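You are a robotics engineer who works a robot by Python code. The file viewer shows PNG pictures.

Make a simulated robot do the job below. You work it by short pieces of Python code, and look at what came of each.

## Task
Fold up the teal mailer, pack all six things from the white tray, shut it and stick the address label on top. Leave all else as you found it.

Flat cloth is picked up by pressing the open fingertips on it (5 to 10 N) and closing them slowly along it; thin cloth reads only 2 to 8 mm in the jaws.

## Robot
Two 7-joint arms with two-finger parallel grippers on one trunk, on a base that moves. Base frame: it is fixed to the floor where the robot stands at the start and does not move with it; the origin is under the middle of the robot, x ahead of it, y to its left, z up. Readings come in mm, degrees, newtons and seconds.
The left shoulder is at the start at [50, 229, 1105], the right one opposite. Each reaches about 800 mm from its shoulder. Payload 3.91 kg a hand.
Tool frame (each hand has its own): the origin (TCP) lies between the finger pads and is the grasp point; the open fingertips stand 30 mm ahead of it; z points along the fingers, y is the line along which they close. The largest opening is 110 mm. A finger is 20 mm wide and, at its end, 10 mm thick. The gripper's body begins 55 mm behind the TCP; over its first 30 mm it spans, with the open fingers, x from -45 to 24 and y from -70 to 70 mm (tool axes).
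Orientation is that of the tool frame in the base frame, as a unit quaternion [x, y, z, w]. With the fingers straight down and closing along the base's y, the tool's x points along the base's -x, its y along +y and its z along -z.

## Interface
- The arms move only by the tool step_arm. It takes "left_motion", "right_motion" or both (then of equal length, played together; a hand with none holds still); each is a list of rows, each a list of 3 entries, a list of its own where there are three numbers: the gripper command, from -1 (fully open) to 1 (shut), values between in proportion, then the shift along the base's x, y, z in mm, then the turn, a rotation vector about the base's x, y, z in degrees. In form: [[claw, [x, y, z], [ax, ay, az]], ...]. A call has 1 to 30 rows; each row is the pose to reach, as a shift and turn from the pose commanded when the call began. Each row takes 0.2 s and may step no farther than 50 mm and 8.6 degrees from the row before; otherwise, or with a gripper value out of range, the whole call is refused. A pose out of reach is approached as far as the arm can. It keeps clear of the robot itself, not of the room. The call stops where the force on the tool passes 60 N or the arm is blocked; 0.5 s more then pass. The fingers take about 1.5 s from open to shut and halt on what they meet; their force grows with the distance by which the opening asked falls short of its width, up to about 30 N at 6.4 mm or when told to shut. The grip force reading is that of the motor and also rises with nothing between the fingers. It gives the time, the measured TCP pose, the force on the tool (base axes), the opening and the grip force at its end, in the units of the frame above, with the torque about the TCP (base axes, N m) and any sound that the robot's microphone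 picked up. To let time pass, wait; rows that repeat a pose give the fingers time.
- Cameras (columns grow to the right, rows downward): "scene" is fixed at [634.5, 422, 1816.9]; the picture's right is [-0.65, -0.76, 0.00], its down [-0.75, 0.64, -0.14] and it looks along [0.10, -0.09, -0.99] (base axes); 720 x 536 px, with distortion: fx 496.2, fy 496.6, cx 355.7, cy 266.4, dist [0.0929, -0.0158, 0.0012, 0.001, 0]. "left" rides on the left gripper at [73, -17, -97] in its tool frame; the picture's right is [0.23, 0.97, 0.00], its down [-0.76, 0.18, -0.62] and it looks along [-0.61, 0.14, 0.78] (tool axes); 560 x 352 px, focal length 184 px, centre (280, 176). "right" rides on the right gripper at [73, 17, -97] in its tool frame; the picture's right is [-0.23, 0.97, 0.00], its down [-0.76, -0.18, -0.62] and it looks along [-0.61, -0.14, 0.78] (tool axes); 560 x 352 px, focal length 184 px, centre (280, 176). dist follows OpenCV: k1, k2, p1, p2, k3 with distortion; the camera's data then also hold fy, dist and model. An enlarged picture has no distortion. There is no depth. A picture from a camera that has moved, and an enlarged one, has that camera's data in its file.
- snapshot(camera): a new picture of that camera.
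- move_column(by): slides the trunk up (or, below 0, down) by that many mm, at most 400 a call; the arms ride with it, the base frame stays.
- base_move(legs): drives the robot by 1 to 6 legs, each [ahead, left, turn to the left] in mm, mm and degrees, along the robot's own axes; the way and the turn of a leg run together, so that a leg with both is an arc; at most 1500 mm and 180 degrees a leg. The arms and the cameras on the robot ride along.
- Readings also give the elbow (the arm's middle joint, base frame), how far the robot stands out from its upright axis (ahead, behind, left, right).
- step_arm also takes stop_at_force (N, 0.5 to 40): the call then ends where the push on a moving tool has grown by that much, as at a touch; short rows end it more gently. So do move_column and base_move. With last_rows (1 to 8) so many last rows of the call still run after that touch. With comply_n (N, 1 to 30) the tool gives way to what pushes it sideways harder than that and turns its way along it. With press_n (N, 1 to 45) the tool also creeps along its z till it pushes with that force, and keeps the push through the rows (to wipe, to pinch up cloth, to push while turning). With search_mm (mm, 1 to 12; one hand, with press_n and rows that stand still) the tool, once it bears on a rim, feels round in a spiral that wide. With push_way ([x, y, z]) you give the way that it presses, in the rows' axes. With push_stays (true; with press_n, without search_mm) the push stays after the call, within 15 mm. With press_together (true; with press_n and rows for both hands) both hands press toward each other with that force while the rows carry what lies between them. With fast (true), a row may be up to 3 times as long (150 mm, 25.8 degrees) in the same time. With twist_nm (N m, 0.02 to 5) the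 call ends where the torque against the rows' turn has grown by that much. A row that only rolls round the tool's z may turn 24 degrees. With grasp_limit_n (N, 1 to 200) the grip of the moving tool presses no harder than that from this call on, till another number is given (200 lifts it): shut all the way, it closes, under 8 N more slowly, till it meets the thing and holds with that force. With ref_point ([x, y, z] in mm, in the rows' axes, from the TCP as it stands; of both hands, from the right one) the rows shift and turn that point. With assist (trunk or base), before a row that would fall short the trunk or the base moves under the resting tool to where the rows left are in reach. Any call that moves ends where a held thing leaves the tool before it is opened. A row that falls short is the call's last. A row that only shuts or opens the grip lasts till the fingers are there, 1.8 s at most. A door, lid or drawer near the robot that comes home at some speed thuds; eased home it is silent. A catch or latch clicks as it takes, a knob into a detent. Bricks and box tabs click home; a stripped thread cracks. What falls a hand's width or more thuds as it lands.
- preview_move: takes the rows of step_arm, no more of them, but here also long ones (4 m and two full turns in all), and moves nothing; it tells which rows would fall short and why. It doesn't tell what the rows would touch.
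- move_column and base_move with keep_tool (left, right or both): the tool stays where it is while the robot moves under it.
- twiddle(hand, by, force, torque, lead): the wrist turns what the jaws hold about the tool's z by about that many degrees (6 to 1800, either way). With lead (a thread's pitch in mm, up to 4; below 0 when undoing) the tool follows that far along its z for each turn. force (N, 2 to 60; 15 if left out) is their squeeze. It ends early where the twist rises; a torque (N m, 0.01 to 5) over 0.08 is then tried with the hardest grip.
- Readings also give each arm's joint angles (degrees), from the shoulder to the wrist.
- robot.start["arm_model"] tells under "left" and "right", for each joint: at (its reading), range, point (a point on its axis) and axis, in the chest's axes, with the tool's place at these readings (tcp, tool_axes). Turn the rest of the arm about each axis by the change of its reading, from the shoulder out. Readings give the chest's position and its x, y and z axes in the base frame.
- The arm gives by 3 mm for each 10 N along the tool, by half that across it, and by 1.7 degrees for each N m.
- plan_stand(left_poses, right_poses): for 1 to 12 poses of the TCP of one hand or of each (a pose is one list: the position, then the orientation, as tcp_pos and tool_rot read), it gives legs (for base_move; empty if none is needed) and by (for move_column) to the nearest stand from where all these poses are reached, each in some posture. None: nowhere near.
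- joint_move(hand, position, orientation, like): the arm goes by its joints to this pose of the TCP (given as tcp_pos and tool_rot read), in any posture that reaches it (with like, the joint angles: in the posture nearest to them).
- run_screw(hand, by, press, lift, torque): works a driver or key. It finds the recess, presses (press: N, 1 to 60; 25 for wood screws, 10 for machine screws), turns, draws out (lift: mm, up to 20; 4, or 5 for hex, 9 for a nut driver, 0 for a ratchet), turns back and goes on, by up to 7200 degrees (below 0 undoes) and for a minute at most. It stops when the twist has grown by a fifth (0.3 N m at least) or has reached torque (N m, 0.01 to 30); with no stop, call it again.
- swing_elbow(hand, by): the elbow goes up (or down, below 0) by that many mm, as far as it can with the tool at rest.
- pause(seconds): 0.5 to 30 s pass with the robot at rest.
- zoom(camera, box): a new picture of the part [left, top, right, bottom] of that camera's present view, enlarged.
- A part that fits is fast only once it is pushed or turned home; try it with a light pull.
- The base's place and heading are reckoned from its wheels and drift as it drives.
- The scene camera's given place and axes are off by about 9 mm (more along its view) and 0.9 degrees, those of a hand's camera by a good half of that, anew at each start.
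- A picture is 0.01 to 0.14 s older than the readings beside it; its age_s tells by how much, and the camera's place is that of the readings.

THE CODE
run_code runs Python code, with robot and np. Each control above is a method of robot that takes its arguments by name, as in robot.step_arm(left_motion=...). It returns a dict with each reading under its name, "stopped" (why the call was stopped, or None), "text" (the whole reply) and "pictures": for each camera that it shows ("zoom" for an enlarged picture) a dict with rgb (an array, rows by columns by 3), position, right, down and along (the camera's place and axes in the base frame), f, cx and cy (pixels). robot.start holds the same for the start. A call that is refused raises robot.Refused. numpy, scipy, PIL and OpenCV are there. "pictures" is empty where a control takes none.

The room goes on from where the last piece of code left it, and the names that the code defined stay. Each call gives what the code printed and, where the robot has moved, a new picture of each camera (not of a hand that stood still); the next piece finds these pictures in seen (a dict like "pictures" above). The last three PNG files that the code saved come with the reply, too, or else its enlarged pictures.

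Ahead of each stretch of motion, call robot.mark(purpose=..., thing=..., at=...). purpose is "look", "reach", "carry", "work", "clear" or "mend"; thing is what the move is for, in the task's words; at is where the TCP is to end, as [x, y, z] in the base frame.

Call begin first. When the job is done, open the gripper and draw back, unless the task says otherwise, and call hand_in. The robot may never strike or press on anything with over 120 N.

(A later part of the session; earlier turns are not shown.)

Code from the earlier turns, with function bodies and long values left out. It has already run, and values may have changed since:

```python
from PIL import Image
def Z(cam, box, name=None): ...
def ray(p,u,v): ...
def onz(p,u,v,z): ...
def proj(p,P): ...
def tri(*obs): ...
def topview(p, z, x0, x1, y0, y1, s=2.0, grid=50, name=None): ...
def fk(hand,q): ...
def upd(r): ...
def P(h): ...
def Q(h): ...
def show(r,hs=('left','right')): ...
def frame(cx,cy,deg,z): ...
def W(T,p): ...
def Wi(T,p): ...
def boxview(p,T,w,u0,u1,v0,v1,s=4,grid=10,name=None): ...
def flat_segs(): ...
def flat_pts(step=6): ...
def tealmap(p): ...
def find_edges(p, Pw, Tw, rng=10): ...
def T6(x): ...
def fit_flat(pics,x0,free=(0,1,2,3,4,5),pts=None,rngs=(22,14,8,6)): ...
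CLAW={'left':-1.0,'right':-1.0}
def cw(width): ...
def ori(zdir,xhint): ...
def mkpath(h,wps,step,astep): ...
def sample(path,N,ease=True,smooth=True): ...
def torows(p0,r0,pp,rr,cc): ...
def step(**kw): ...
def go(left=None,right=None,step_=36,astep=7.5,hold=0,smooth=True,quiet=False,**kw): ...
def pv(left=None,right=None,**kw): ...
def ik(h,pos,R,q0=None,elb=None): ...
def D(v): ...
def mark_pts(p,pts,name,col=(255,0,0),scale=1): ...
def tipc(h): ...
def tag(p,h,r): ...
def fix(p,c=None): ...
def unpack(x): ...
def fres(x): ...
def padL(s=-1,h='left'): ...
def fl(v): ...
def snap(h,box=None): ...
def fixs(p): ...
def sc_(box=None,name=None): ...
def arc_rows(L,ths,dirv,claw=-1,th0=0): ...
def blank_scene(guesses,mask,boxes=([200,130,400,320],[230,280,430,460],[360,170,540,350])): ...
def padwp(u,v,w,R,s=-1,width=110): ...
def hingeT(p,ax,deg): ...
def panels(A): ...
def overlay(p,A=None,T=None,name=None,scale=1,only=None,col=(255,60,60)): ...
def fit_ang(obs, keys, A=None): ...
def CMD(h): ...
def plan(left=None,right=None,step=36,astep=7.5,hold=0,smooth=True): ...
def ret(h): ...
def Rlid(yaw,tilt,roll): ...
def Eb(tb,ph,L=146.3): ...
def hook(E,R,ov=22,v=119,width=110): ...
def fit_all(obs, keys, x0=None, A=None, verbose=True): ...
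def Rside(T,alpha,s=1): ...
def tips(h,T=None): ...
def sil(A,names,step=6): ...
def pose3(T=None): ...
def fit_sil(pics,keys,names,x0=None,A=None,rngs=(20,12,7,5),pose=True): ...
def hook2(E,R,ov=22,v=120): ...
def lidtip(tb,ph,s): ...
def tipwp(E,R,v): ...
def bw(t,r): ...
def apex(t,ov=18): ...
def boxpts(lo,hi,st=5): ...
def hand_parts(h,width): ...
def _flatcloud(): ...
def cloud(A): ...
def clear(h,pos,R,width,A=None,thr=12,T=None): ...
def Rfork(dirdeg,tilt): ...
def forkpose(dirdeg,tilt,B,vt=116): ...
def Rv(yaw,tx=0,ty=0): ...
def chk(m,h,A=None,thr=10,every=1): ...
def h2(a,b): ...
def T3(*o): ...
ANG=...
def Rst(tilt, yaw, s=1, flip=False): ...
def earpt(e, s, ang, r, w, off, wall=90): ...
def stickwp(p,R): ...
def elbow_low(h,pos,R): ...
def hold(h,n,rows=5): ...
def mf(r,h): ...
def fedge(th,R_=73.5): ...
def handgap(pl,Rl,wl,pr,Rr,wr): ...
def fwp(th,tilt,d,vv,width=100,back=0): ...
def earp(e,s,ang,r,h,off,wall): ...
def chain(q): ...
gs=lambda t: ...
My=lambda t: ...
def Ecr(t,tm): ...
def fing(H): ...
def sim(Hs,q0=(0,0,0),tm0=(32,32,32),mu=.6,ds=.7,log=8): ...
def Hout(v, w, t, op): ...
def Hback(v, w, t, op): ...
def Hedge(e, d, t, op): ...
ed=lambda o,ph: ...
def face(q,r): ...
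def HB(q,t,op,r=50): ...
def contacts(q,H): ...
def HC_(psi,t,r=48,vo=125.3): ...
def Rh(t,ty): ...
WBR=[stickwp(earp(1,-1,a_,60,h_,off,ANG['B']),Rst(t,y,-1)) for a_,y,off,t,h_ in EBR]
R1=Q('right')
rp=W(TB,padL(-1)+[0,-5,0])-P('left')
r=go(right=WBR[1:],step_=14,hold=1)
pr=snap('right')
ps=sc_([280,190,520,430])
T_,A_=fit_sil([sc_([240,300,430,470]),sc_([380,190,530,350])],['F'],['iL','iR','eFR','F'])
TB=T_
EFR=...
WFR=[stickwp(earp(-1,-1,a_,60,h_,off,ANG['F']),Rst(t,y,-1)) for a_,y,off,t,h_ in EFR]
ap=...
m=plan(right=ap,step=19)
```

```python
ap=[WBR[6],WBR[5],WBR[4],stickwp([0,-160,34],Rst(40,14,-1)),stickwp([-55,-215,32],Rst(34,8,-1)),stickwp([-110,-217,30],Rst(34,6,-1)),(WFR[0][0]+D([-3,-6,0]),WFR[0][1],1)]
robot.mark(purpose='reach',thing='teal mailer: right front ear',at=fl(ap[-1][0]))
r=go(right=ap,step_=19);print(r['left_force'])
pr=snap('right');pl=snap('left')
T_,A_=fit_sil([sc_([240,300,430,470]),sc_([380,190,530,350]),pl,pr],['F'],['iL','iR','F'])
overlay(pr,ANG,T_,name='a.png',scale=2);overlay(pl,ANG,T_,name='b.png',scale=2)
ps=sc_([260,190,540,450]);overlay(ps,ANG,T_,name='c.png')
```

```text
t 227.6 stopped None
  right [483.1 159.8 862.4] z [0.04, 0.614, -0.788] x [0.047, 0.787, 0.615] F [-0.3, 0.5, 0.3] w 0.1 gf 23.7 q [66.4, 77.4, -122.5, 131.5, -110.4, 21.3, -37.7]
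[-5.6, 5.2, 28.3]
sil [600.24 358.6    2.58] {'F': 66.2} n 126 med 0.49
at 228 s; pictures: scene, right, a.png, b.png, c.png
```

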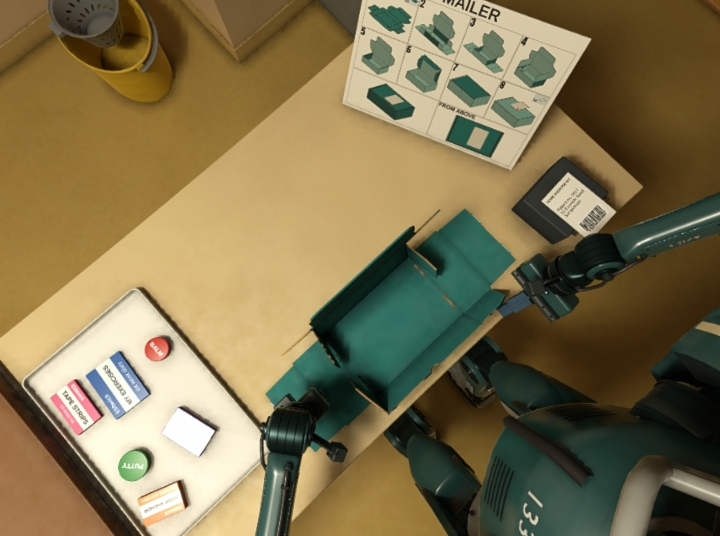

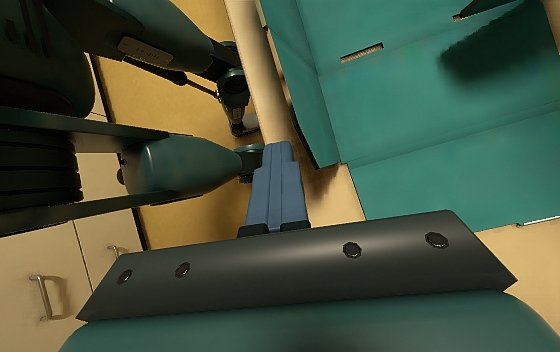

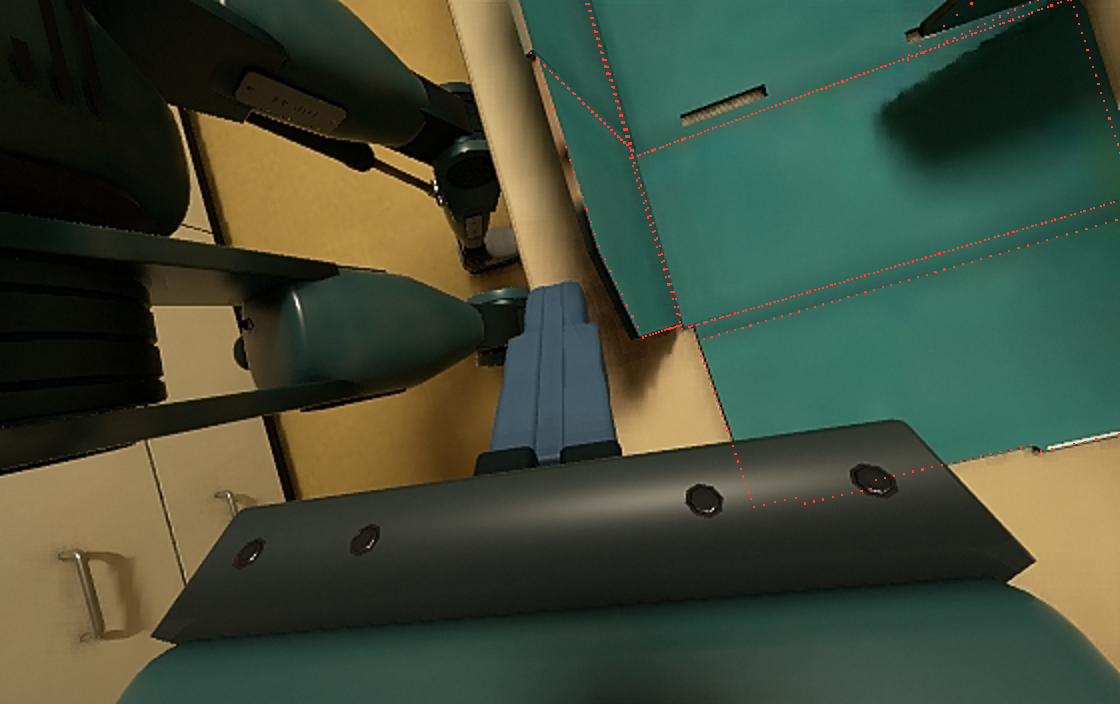

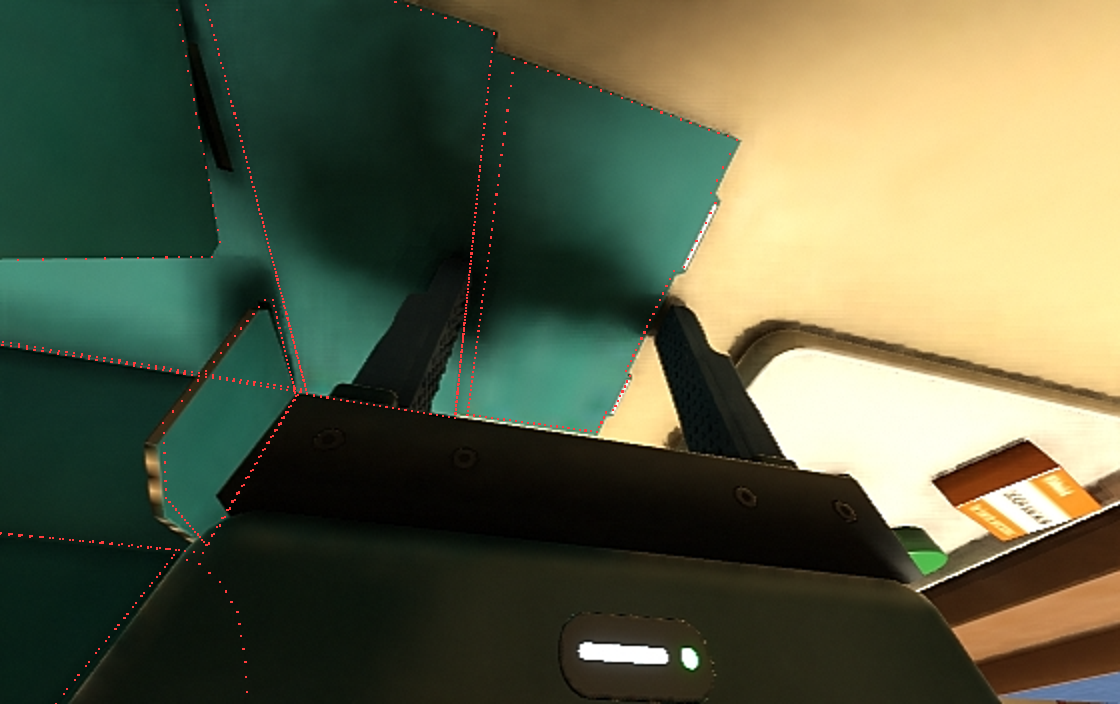

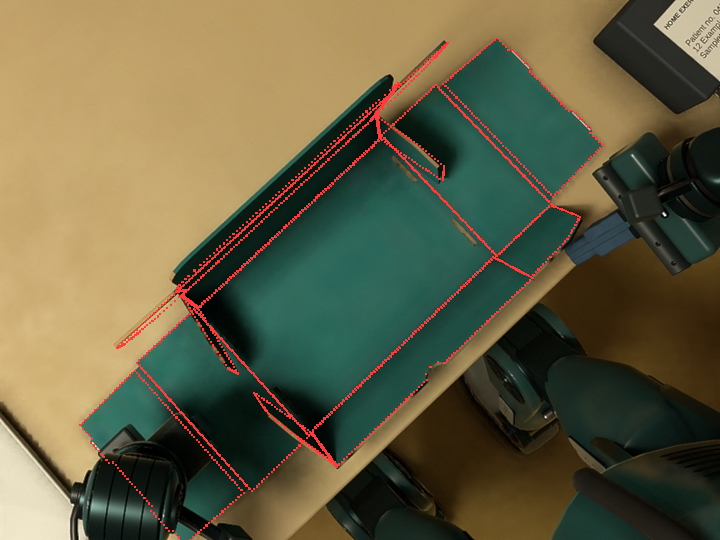

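```python
TB=T_;ANG.update(F=66.2,B=76,lid=16,eBR=82)
WFR=[stickwp(earp(-1,-1,a_,60,h_,off,ANG['F']),Rst(t,y,-1)) for a_,y,off,t,h_ in EFR]
pv(right=WFR[1:],step=14)
robot.mark(purpose='work',thing='teal mailer: right front ear',at=fl(WFR[-1][0]))
r=go(right=WFR[1:],step_=14,hold=1);print(r['left_force'])
pr=snap('right');overlay(pr,dict(ANG,eFR=158),name='a.png',scale=2)
T_,A_=fit_sil([sc_([240,300,430,470]),sc_([380,190,530,350]),snap('left')],['F'],['iL','iR','F'])
ps=sc_([260,190,540,450]);overlay(ps,dict(ANG,eFR=158),T_,name='b.png')
```

```text
16 rows: every row is in reach
t 231.0 stopped None
  right [557.3 274.9 867.9] z [-0.173, 0.331, -0.927] x [-0.445, 0.814, 0.374] F [0.6, -0.6, 0.3] w 0.1 gf 23.4 q [79.3, 37.2, -117.3, 117.2, -100.0, 46.9, -39.6]
[-5.9, 4.3, 27.7]
sil [601.53 358.43   2.88] {'F': 69.1} n 95 med 0.22
at 231 s; pictures: scene, right, a.png, b.png
```

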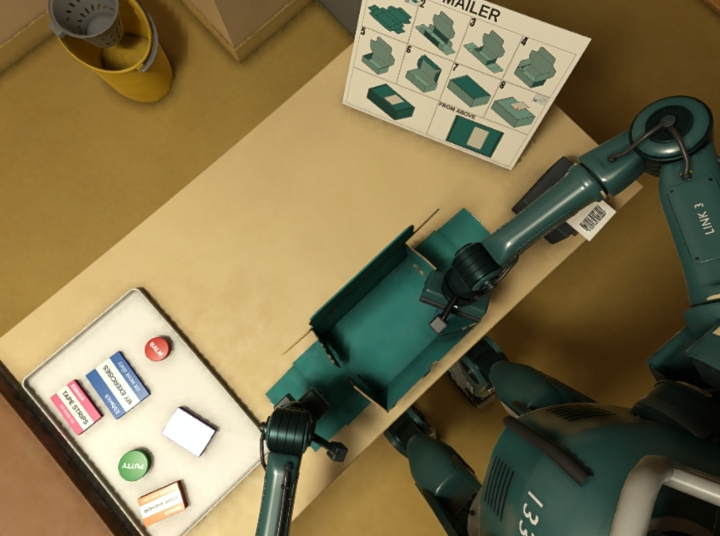

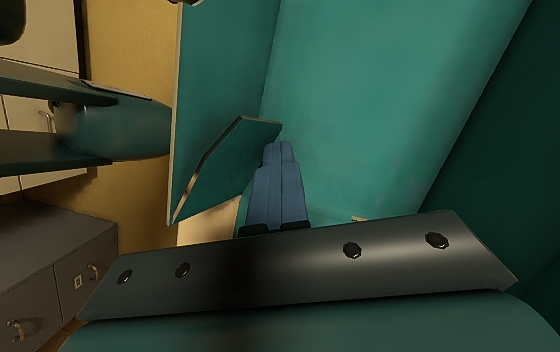

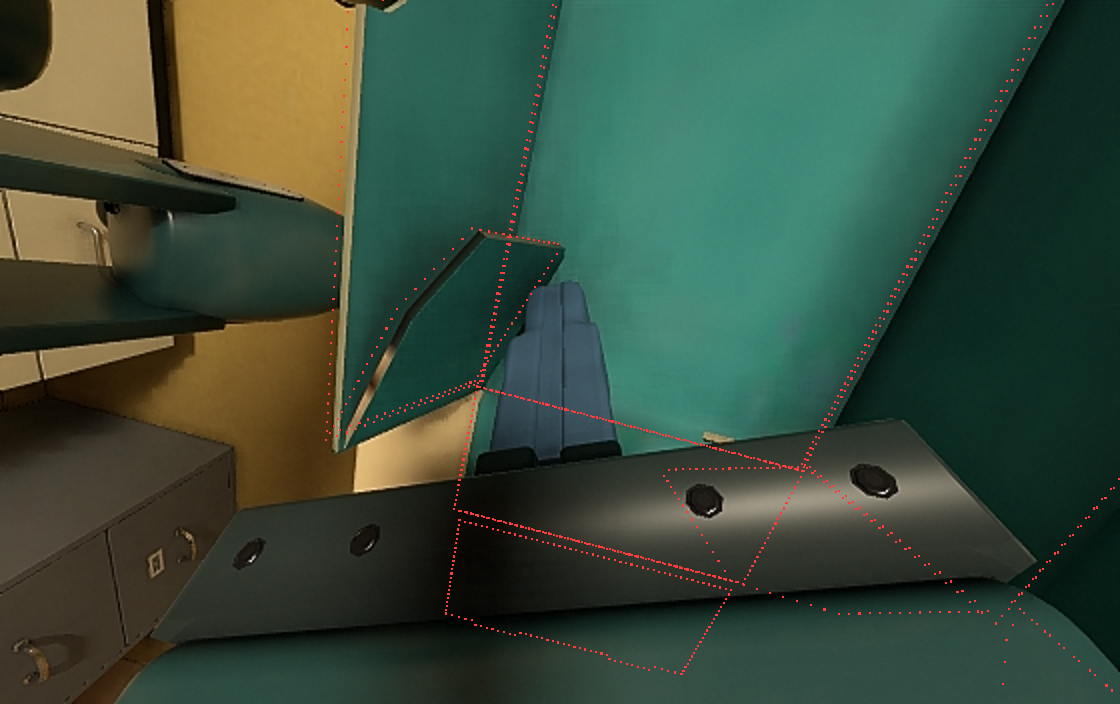

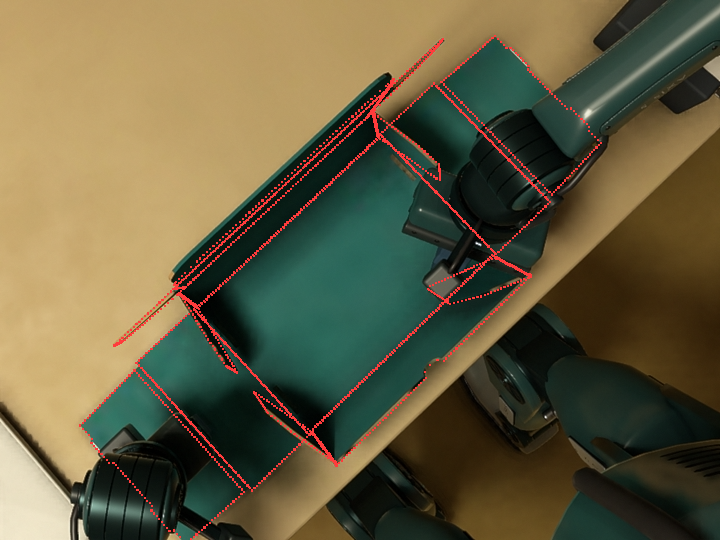

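```python
TB=T_;ANG.update(F=66.5,eFR=79)
RH=Rh(5,3.2)
def hwp(u,w,v=-66,op=76): return (padwp(u,v,w,RH,-1,op)[0],RH,cw(op))
print(Wi(TB,hwp(-92,4.3)[0]+RH.apply([-10,38+5,30])))
ap=[WFR[6],WFR[5],WFR[4],stickwp([-14,-141,72],Rst(20,0,-1)),(stickwp([-35,-120,104],Rst(12,0,-1))[0],Rst(12,0,-1),cw(30)),hwp(-118,98,-76),hwp(-119,66),hwp(-106,32),hwp(-92,14),hwp(-92,8)]
m=plan(right=ap,step=17);chk(m,'right',thr=10);pv(right=ap,step=17)
print(clear('right',ap[-1][0]-[0,0,4],RH,76,dict(ANG,F=82),14))
```

```text
[-11.17 -75.96  -1.09]
  row 1 f--eFR:7 carriage-eFR:9
  row 2 f+-eFR:4 f--eFR:1
  row 3 f+-eFR:0 f--eFR:0
  row 4 f+-eFR:0 f--eFR:0
  row 5 f+-eFR:0 f--eFR:0
  row 6 f--eFR:3
  row 7 f--eFR:2
  row 16 f--F:7
  row 17 f--F:0
  row 18 f--F:1
  row 19 f+-base:7 f+-table:9 f--F:0
  row 20 f+-base:2 f+-table:4 f--F:1 f--table:9
21 rows: every row is in reach
f+-base:1 f+-table:0 f--base:13 f--F:0 f--table:5 carriage-F:4 body-F:14
at 231 s; pictures: scene
```

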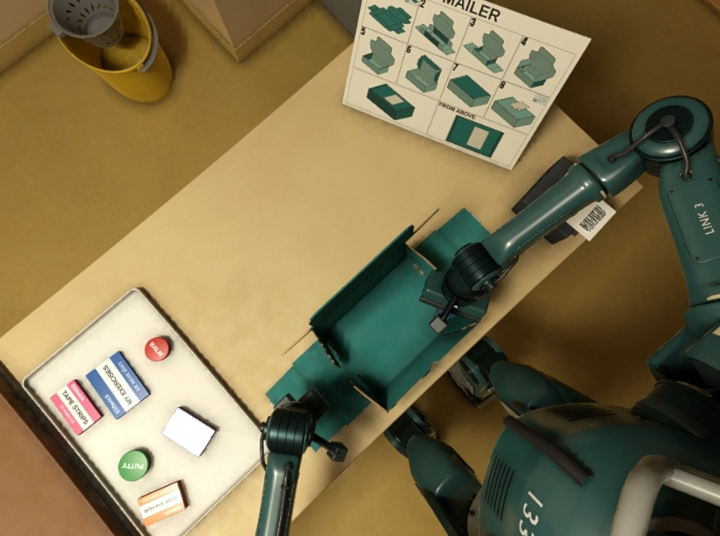

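```python
ap=[WFR[6],WFR[5],WFR[4],stickwp([-16,-147,66],Rst(20,0,-1)),(stickwp([-35,-125,106],Rst(12,0,-1))[0],Rst(12,0,-1),cw(30)),hwp(-118,100,-76),hwp(-119,62),hwp(-104,36),hwp(-92.5,18),hwp(-92.5,9)]
robot.mark(purpose='reach',thing='teal mailer: hold base and front wall',at=fl(ap[-1][0]))
r=go(right=ap,step_=17);print(padL(-1,'right'),tips('right'))
robot.mark(purpose='work',thing='teal mailer: hold it down',at=fl(P('right')+[0,0,-4]))
r=step(right_motion=[[CLAW['right'],[0,0,-2],[0,0,0]]]+[[CLAW['right'],[0,0,-3.5],[0,0,0]]]*5,press_n=32,push_way=[0,0,-1],push_stays=True)
show(r);print(padL(-1,'right'),tips('right'),r['right_wrist_torque'])
pr=snap('right');pl=snap('left')
T_,A_=fit_sil([sc_([240,300,430,470]),sc_([380,190,530,350]),pl],['F'],['iL','iR','F'],A=dict(ANG,F=82))
overlay(pr,A_,T_,name='a.png',scale=2);overlay(pl,A_,T_,name='b.png',scale=2)
ps=sc_([260,190,540,450]);overlay(ps,A_,T_,name='c.png')
```

```text
t 235.7 stopped None
  right [551.2 286.1 859. ] z [-0.071, 0.087, -0.994] x [-0.044, 0.995, 0.091] F [-1.1, 0.5, 0.9] w 75.9 gf 0.8 q [80.6, 25.5, -118.4, 117.9, -110.8, 61.0, 5.4]
[-93.78 -66.97   9.44] [array([-98.83, -76.92,   8.87]), array([-13.12, -76.97,   3.1 ])]
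t 237.0 stopped None
  left [588.2 596.3 852.4] z [0.002, 0.0, -1.0] x [-0.998, -0.062, -0.002] F [-3.4, 3.4, 28.5] w 79.5 gf 0.0 q [15.2, 51.6, -40.9, 120.5, 48.2, -92.8, 52.1]
  right [551.5 287.8 854.1] z [-0.026, 0.083, -0.996] x [-0.041, 0.996, 0.084] F [-7.7, -4.4, 31.2] w 74.4 gf 0.1 q [79.7, 25.0, -118.9, 118.1, -114.6, 61.4, 8.0]
[-91.36 -65.25   2.74] [array([-96.45, -75.18,   2.01]), array([-12.07, -75.76,   0.14])] [-0.33, -1.08, -0.22]
sil [601.95 358.35   2.95] {'F': 82.6} n 92 med 0.34
at 237 s; pictures: scene, right, a.png, b.png, c.png
```

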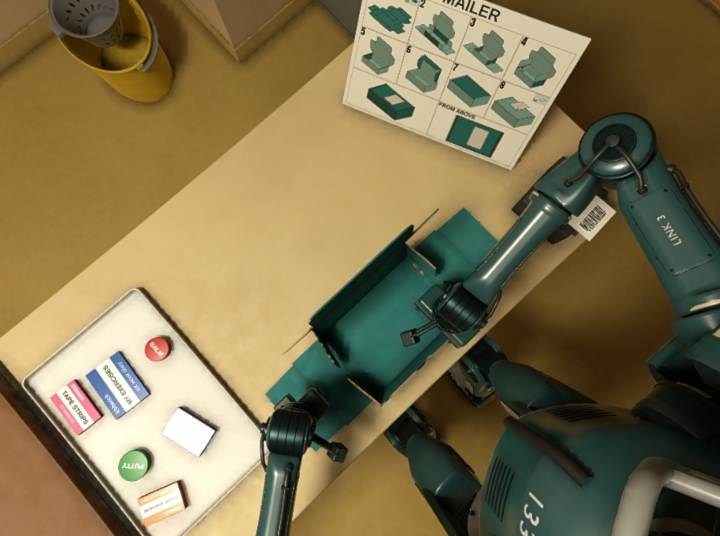

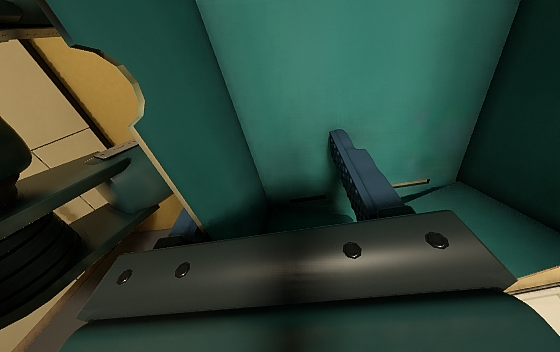

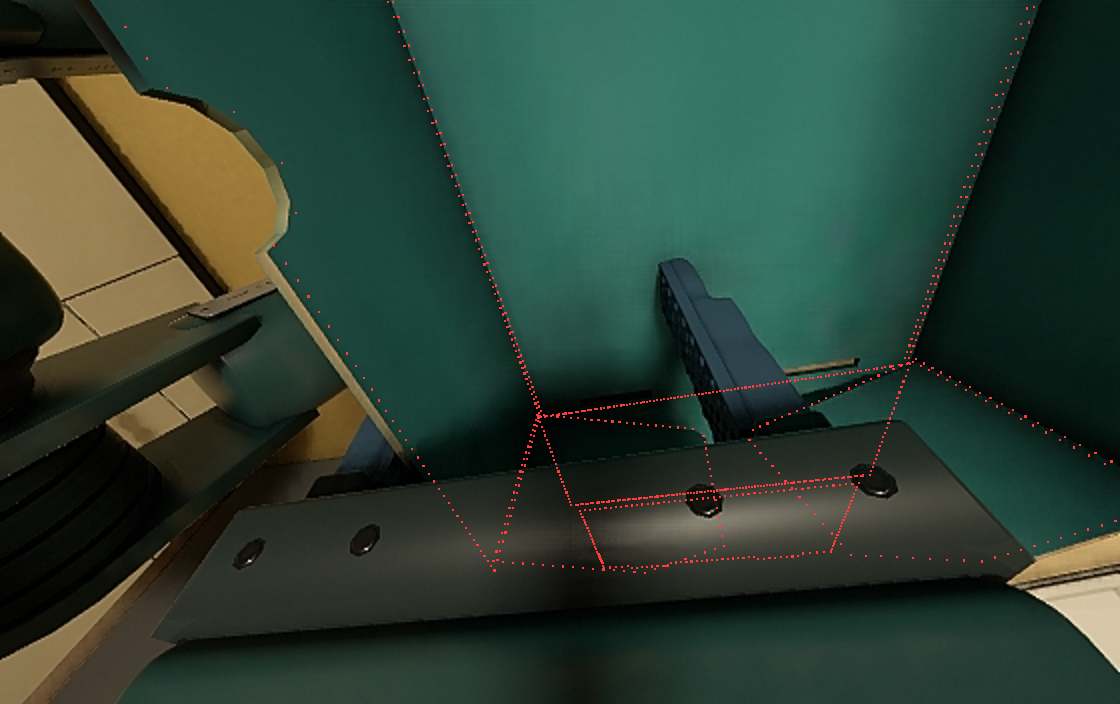

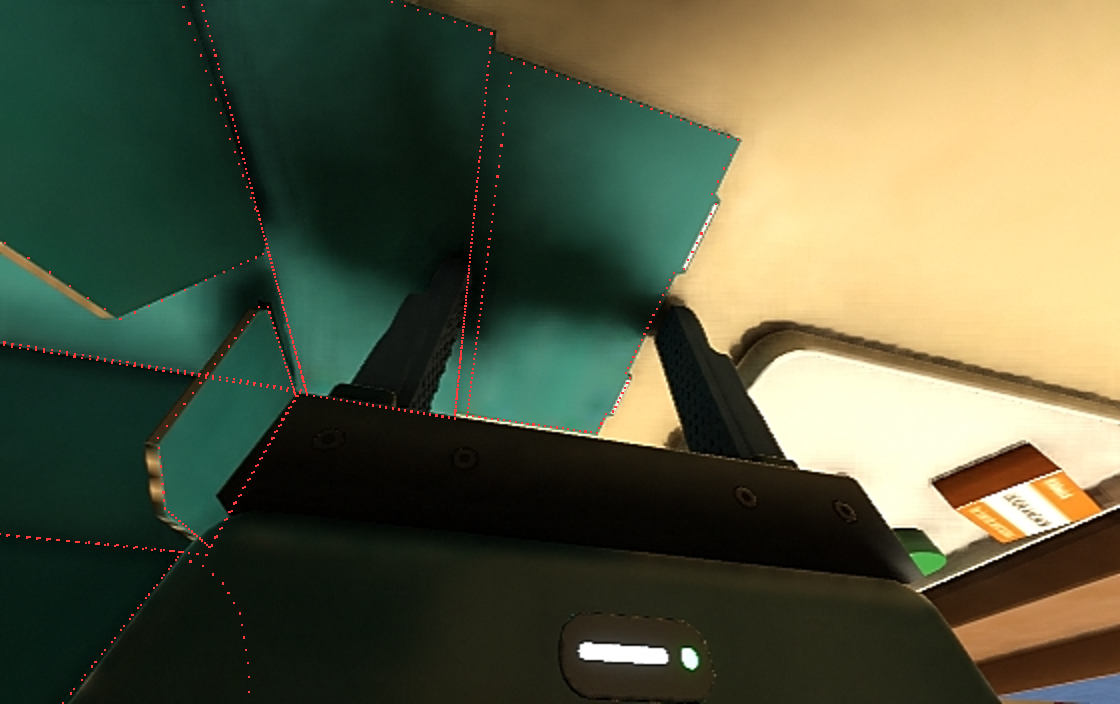

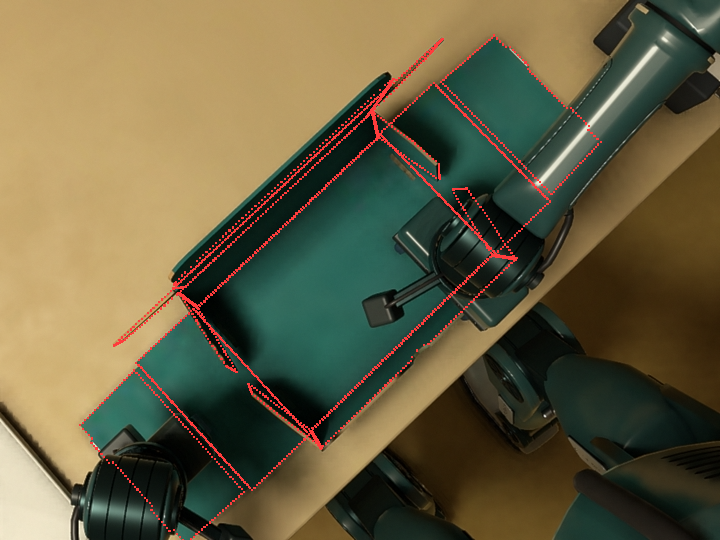

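```python
TB=T_;ANG['F']=82
Rw=Rv(180,-2.8)
t1=padwp(0,277.5,3,Rw,1,80)[0]
robot.mark(purpose='reach',thing='teal mailer: left side wall edge',at=fl(t1))
r=go(left=[(P('left')+[0,0,4],Q('left'),CLAW['left']),(t1,Rw,CLAW['left'])],step_=3,quiet=True);print(padL(1),padL(-1),r['left_force'])
p=padL(1);Rerr=(Rw*Q('left').inv()).as_rotvec();print(np.degrees(Rerr))
d=D([0,276.5-p[1],0])
r=step(left_motion=[[CLAW['left'],fl(d*min(1,i/3)+[0,0,-0.6*i]),fl(np.degrees(Rerr)*min(1,i/3))] for i in range(1,16)],stop_at_force=2.5)
show(r,['left']);print(padL(1),padL(-1))
zl=snap('left',[300,110,400,190]);overlay(zl,name='b.png')
```

```text
[ -2.   278.65   0.18] [ -1.77 198.82   3.68] [-0.3, 0.3, -1.3]
[-0.26 -0.54 -0.14]
t 239.5 stopped stopped in row 5 (left hand): the force on the tool changed by as much as was asked; the commanded pose now lies on the row's line, as far along as the tool got
  left [586.7 597.6 852.8] z [0.005, -0.048, -0.999] x [-0.999, -0.05, -0.003] F [-0.2, -0.1, -1.0] w 79.9 gf 0.1 q [13.8, 53.1, -39.4, 120.8, 50.5, -89.7, 50.5]
[ -2.79 278.18  -1.39] [ -2.91 198.37   2.46]
at 240 s; pictures: scene, b.png
```

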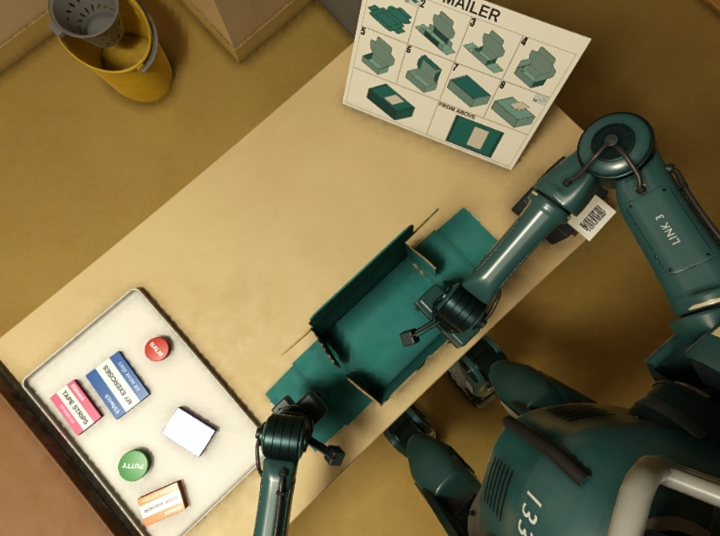

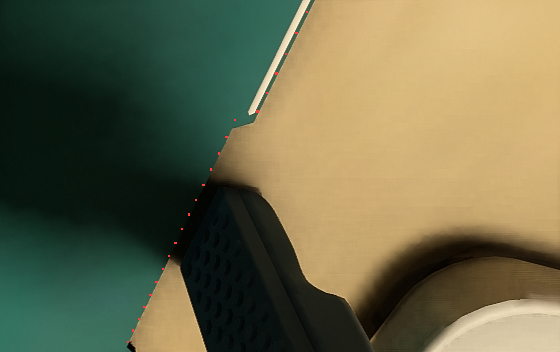

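```python
c=CLAW['left'];pw=fl(D([0,-1,0]))
robot.mark(purpose='work',thing='teal mailer: raise the left side wall',at=fl(W(TB,[0,180,70])))
r=step(left_motion=[[c,[0,0,-0.8],[0,0,0]],[c,[0,0,-1.4],[0,0,0]]]+[[c,[0,0,-1.4],[0,0,0]]]*5,press_n=10,push_way=pw)
show(r);print(padL(1),padL(-1),mf(r,'left'),r['left_wrist_torque'])
zl=snap('left',[300,110,400,190]);overlay(zl,name='b.png')
```

```text
t 241.1 stopped None
  left [589.  590.7 851.2] z [0.003, -0.03, -1.0] x [-0.999, -0.054, -0.001] F [-0.9, 9.9, 4.4] w 81.4 gf 4.1 q [14.6, 51.7, -40.4, 120.7, 49.1, -91.4, 51.5]
  right [551.8 288.  854.2] z [-0.03, 0.079, -0.996] x [-0.041, 0.996, 0.08] F [-8.0, -6.2, 31.9] w 74.4 gf 0.0 q [79.8, 25.1, -118.9, 118.2, -114.6, 61.6, 8.1]
[ -1.05 272.49  -2.31] [ -0.85 191.12   0.14] [-1.12, 8.2, 2.71] [0.37, 0.09, 0.0]
at 241 s; pictures: scene, left, b.png
```

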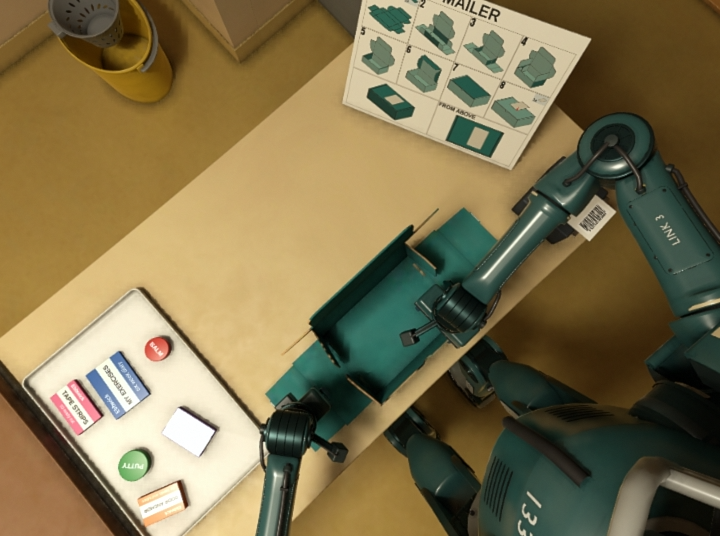

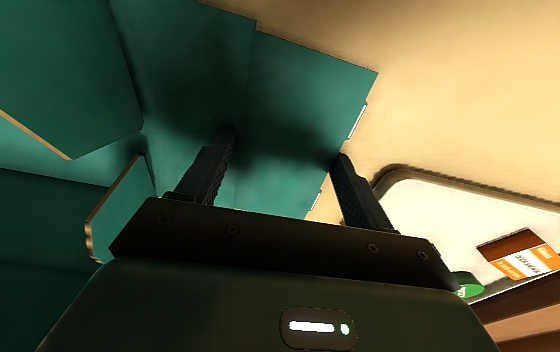

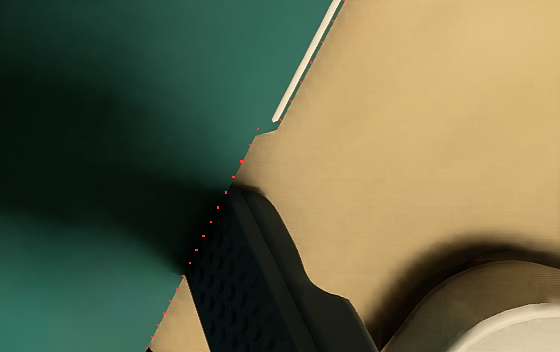

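```python
dv=D([0,-1,0])
r=step(left_motion=arc_rows(72,(2,5,9,13,17,21,25),dv,c))
print(r['time'],padL(1),r['left_force'],r['left_grip_width'],r['right_force'])
pl=snap('left');overlay(pl,dict(ANG,r1L=12,r2L=12),name='a.png',scale=2)
```

```text
242.8 [ -2.94 267.01  29.41] [-0.5, 10.1, 2.5] 81.6 [-7.7, -6.8, 30.9]
at 243 s; pictures: scene, left, a.png
```

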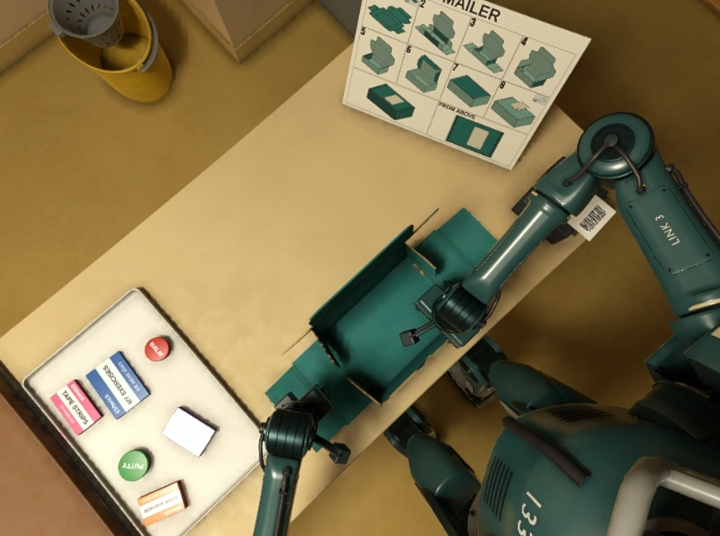

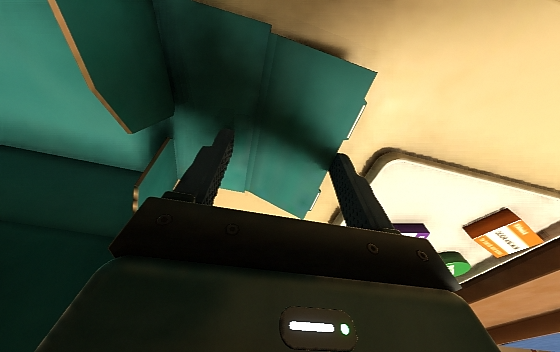

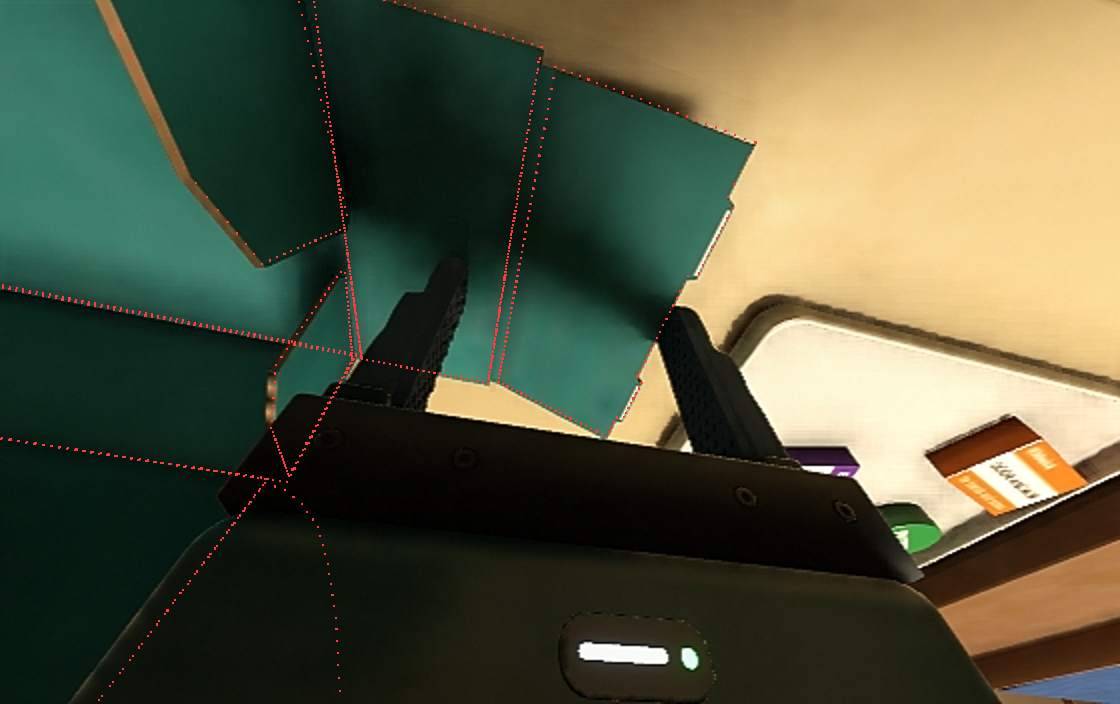

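```python
def H2wp(H,s=1,u=-2,ty=0):
    R=Rv(180,-s*H[2],ty);return (W(TB,[u,s*H[0],H[1]])-R.apply([0,0,30]),R,cw(H[3]))
HA=[Hout(255.5,43,2.5,80),Hout(246,47,0,80),Hedge(ed(0,62),17,-6,66),Hedge(ed(0,76),23,-12,50),Hedge(ed(0,90),27,-17,36),Hedge(ed(0,104),29,-20,36)]
print(np.round(HA,1))
WA=[H2wp(H) for H in HA]
m=plan(left=WA,step=9);chk(m,'left',dict(ANG,r1L=25,r2L=70),thr=8);pv(left=WA,step=9)
print([round(handgap(w[0],w[1],40,P('right'),Q('right'),75)) for w in WA])
```

```text
[[215.5  44.7   2.5  80. ]
 [206.   47.    0.   80. ]
 [205.6  45.   -6.   66. ]
 [200.3  44.6 -12.   50. ]
 [192.8  44.  -17.   36. ]
 [177.3  40.1 -20.   36. ]]
  row 7 f+-iL:5
  row 8 f+-iL:0
  row 9 f+-iL:1 f--eFL:4
  row 10 f+-iL:1 f--eFL:2
11 rows: every row is in reach
[129, 115, 105, 88, 71, 47]
at 243 s; pictures: scene
```

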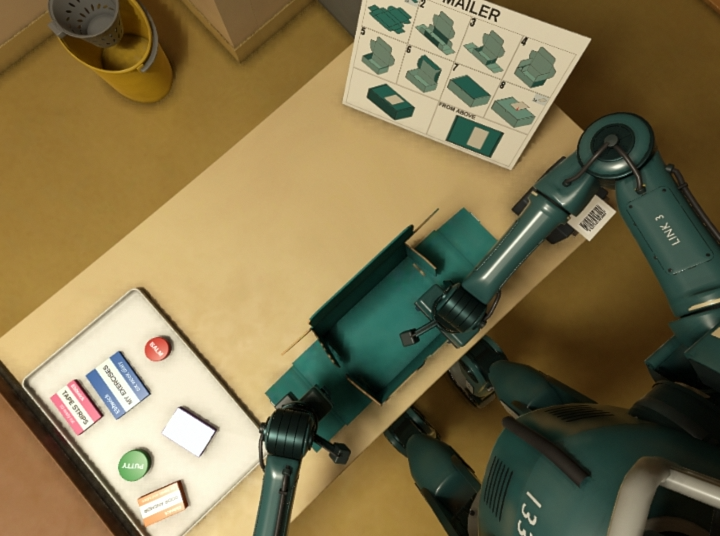

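```python
rows=arc_rows(72,(29,34,39),dv,c,th0=25)
p0,r0=CMD('left')
Hs=np.array([Hout(250.5,46,1.5,80)]+HA[1:]);tt=np.array([0,.6,2.2,4.2,6.2,8.2])
for t in (0,.7,1.6,2.6,3.6,4.6,5.6,6.6,7.5,8.2,8.2):
    H=[np.interp(t,tt,Hs[:,k]) for k in range(4)];w=H2wp(H)
    rows.append([w[2],fl(w[0]-p0),fl(np.degrees((w[1]*r0.inv()).as_rotvec()))])
print(np.round([Wi(TB,p0+np.array(x[1])) for x in rows],1))
r=step(left_motion=rows);show(r,['left']);print(padL(1),r['right_force'])
pl=snap('left');overlay(pl,dict(ANG,r1L=25,r2L=78),name='a.png',scale=2)
ps=sc_([240,280,440,470]);overlay(ps,dict(ANG,r1L=25,r2L=78),name='b.png')
```

```text
[[ -2.9 223.4  64.4]
 [ -2.9 220.1  69.7]
 [ -2.9 216.4  74.8]
 [ -2.  211.3  77. ]
 [ -2.  205.8  76.9]
 [ -2.  203.8  75.7]
 [ -2.  200.8  74.7]
 [ -2.  196.6  74.2]
 [ -2.  192.   73.7]
 [ -2.  187.   73.1]
 [ -2.  180.6  71.8]
 [ -2.  173.   69.9]
 [ -2.  167.   68.3]
 [ -2.  167.   68.3]]
t 246.5 stopped None
  left [590.  522.7 891.3] z [-0.013, 0.335, -0.942] x [-0.999, -0.042, -0.001] F [0.4, 1.2, 1.1] w 33.9 gf 0.8 q [44.8, 36.1, -72.8, 118.4, 48.6, -115.1, 76.0]
[ -3.22 190.77  46.42] [-7.4, -6.4, 31.2]
at 247 s; pictures: scene, left, a.png, b.png
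```

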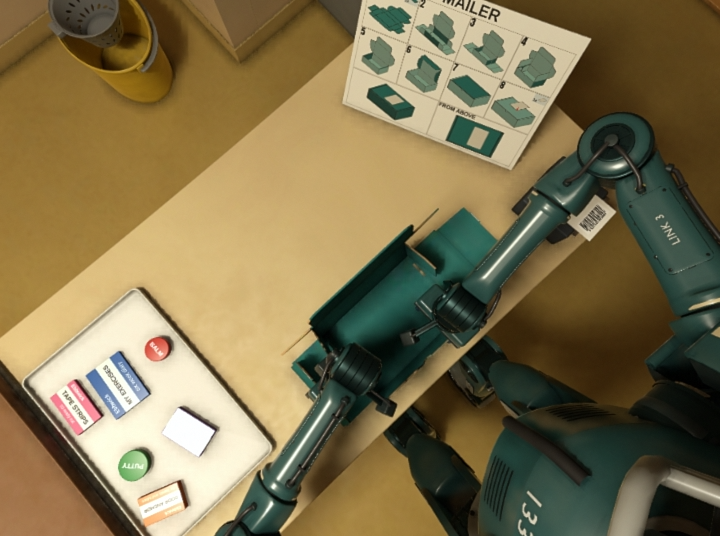

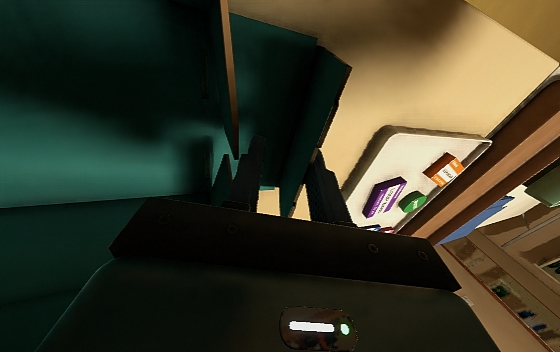

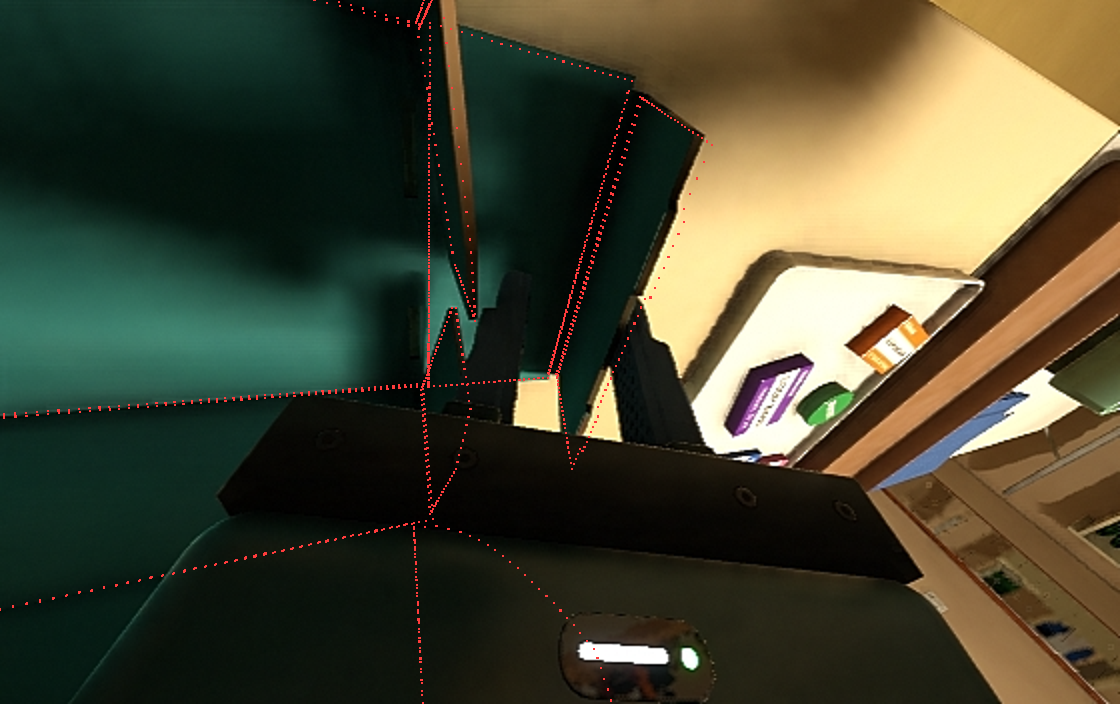

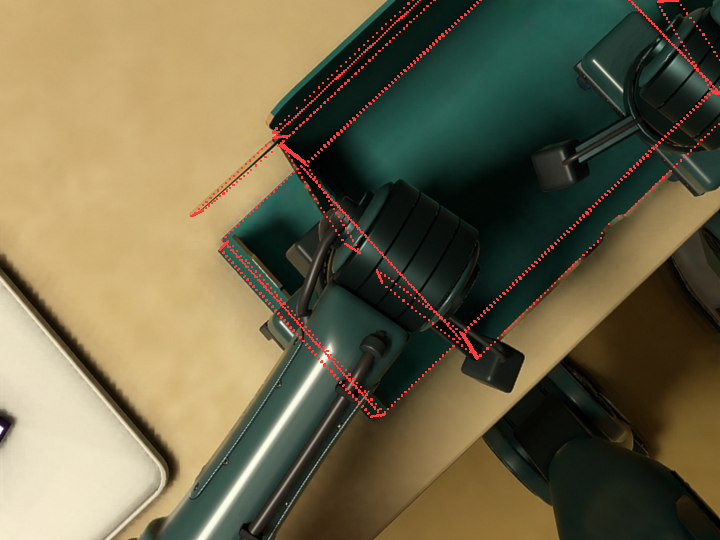

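```python
HR=[Hedge(ed(0,82),20,-8,30),Hedge(ed(0,58),7,4,22),(258,63,12,12),(283,60,20,0),(290,48,24,0)]
WR=[H2wp(H) for H in HR]
m=plan(left=WR,step=13);chk(m,'left',dict(ANG,r1L=5,r2L=35),thr=10);pv(left=WR,step=13)
robot.mark(purpose='reach',thing='teal mailer: left inner wall, from outside',at=fl(WR[-1][0]))
r=go(left=WR,step_=13)
pl=snap('left');ps=sc_([240,280,440,470])
T_,A_=fit_sil([ps,pl],['r2L'],['iL'],A=dict(ANG,r1L=0,r2L=38),pose=False)
overlay(pl,A_,name='a.png',scale=2);overlay(ps,A_,name='b.png')
```

```text
row 0 f--eFL:6
  row 6 f+-iL:10
14 rows: every row is in reach
t 249.6 stopped None
  left [583.8 659.4 895.8] z [0.016, -0.405, -0.914] x [-0.999, -0.048, 0.004] F [0.2, 0.1, 0.2] w 0.0 gf 22.8 q [32.2, 82.8, -61.2, 116.6, 93.4, -54.7, 27.6]
sil [601.95 358.35   2.8 ] {'r2L': 49.9} n 47 med 0.59
at 250 s; pictures: scene, left, a.png, b.png
```

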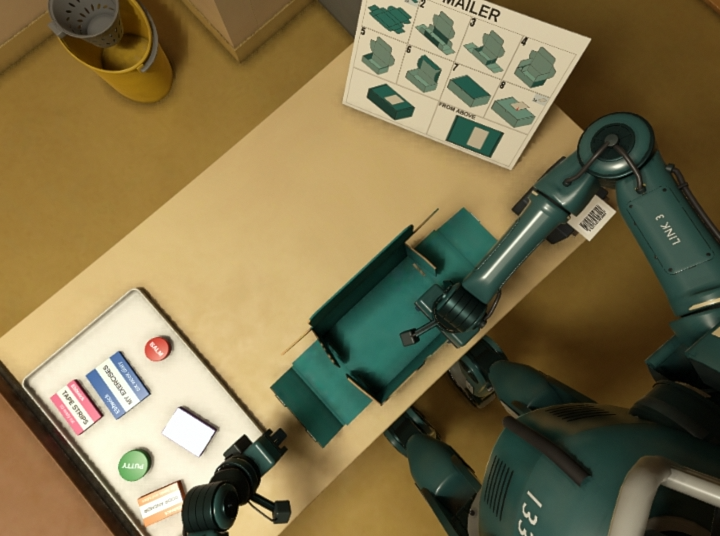

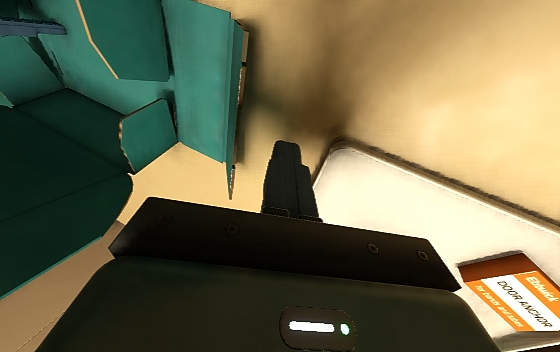

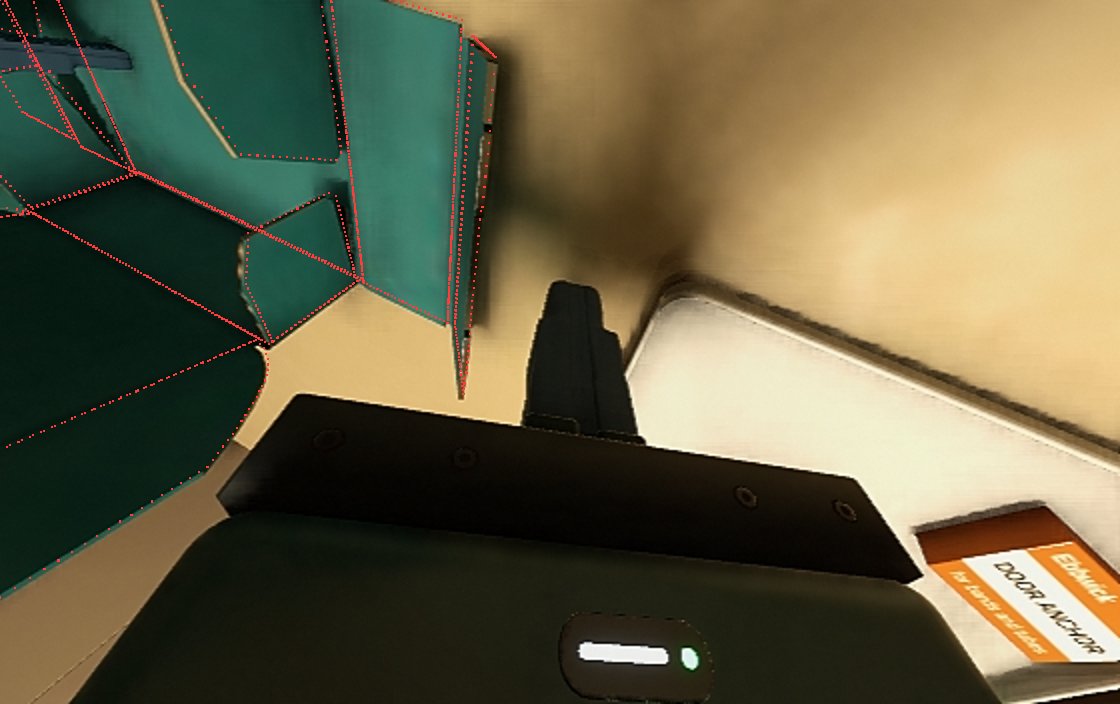

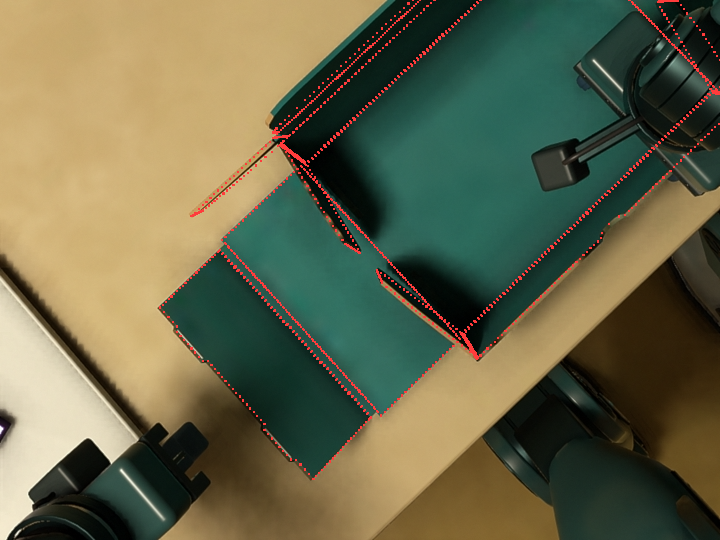

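```python
z1=snap('left',[210,0,270,40]);Image.fromarray(z1['rgb']).save('a.png')
z2=snap('left',[200,140,280,205]);Image.fromarray(z2['rgb']).save('b.png')
z3=sc_([325,405,365,440],'c.png')
```

```text
at 250 s; pictures: a.png, b.png, c.png
```

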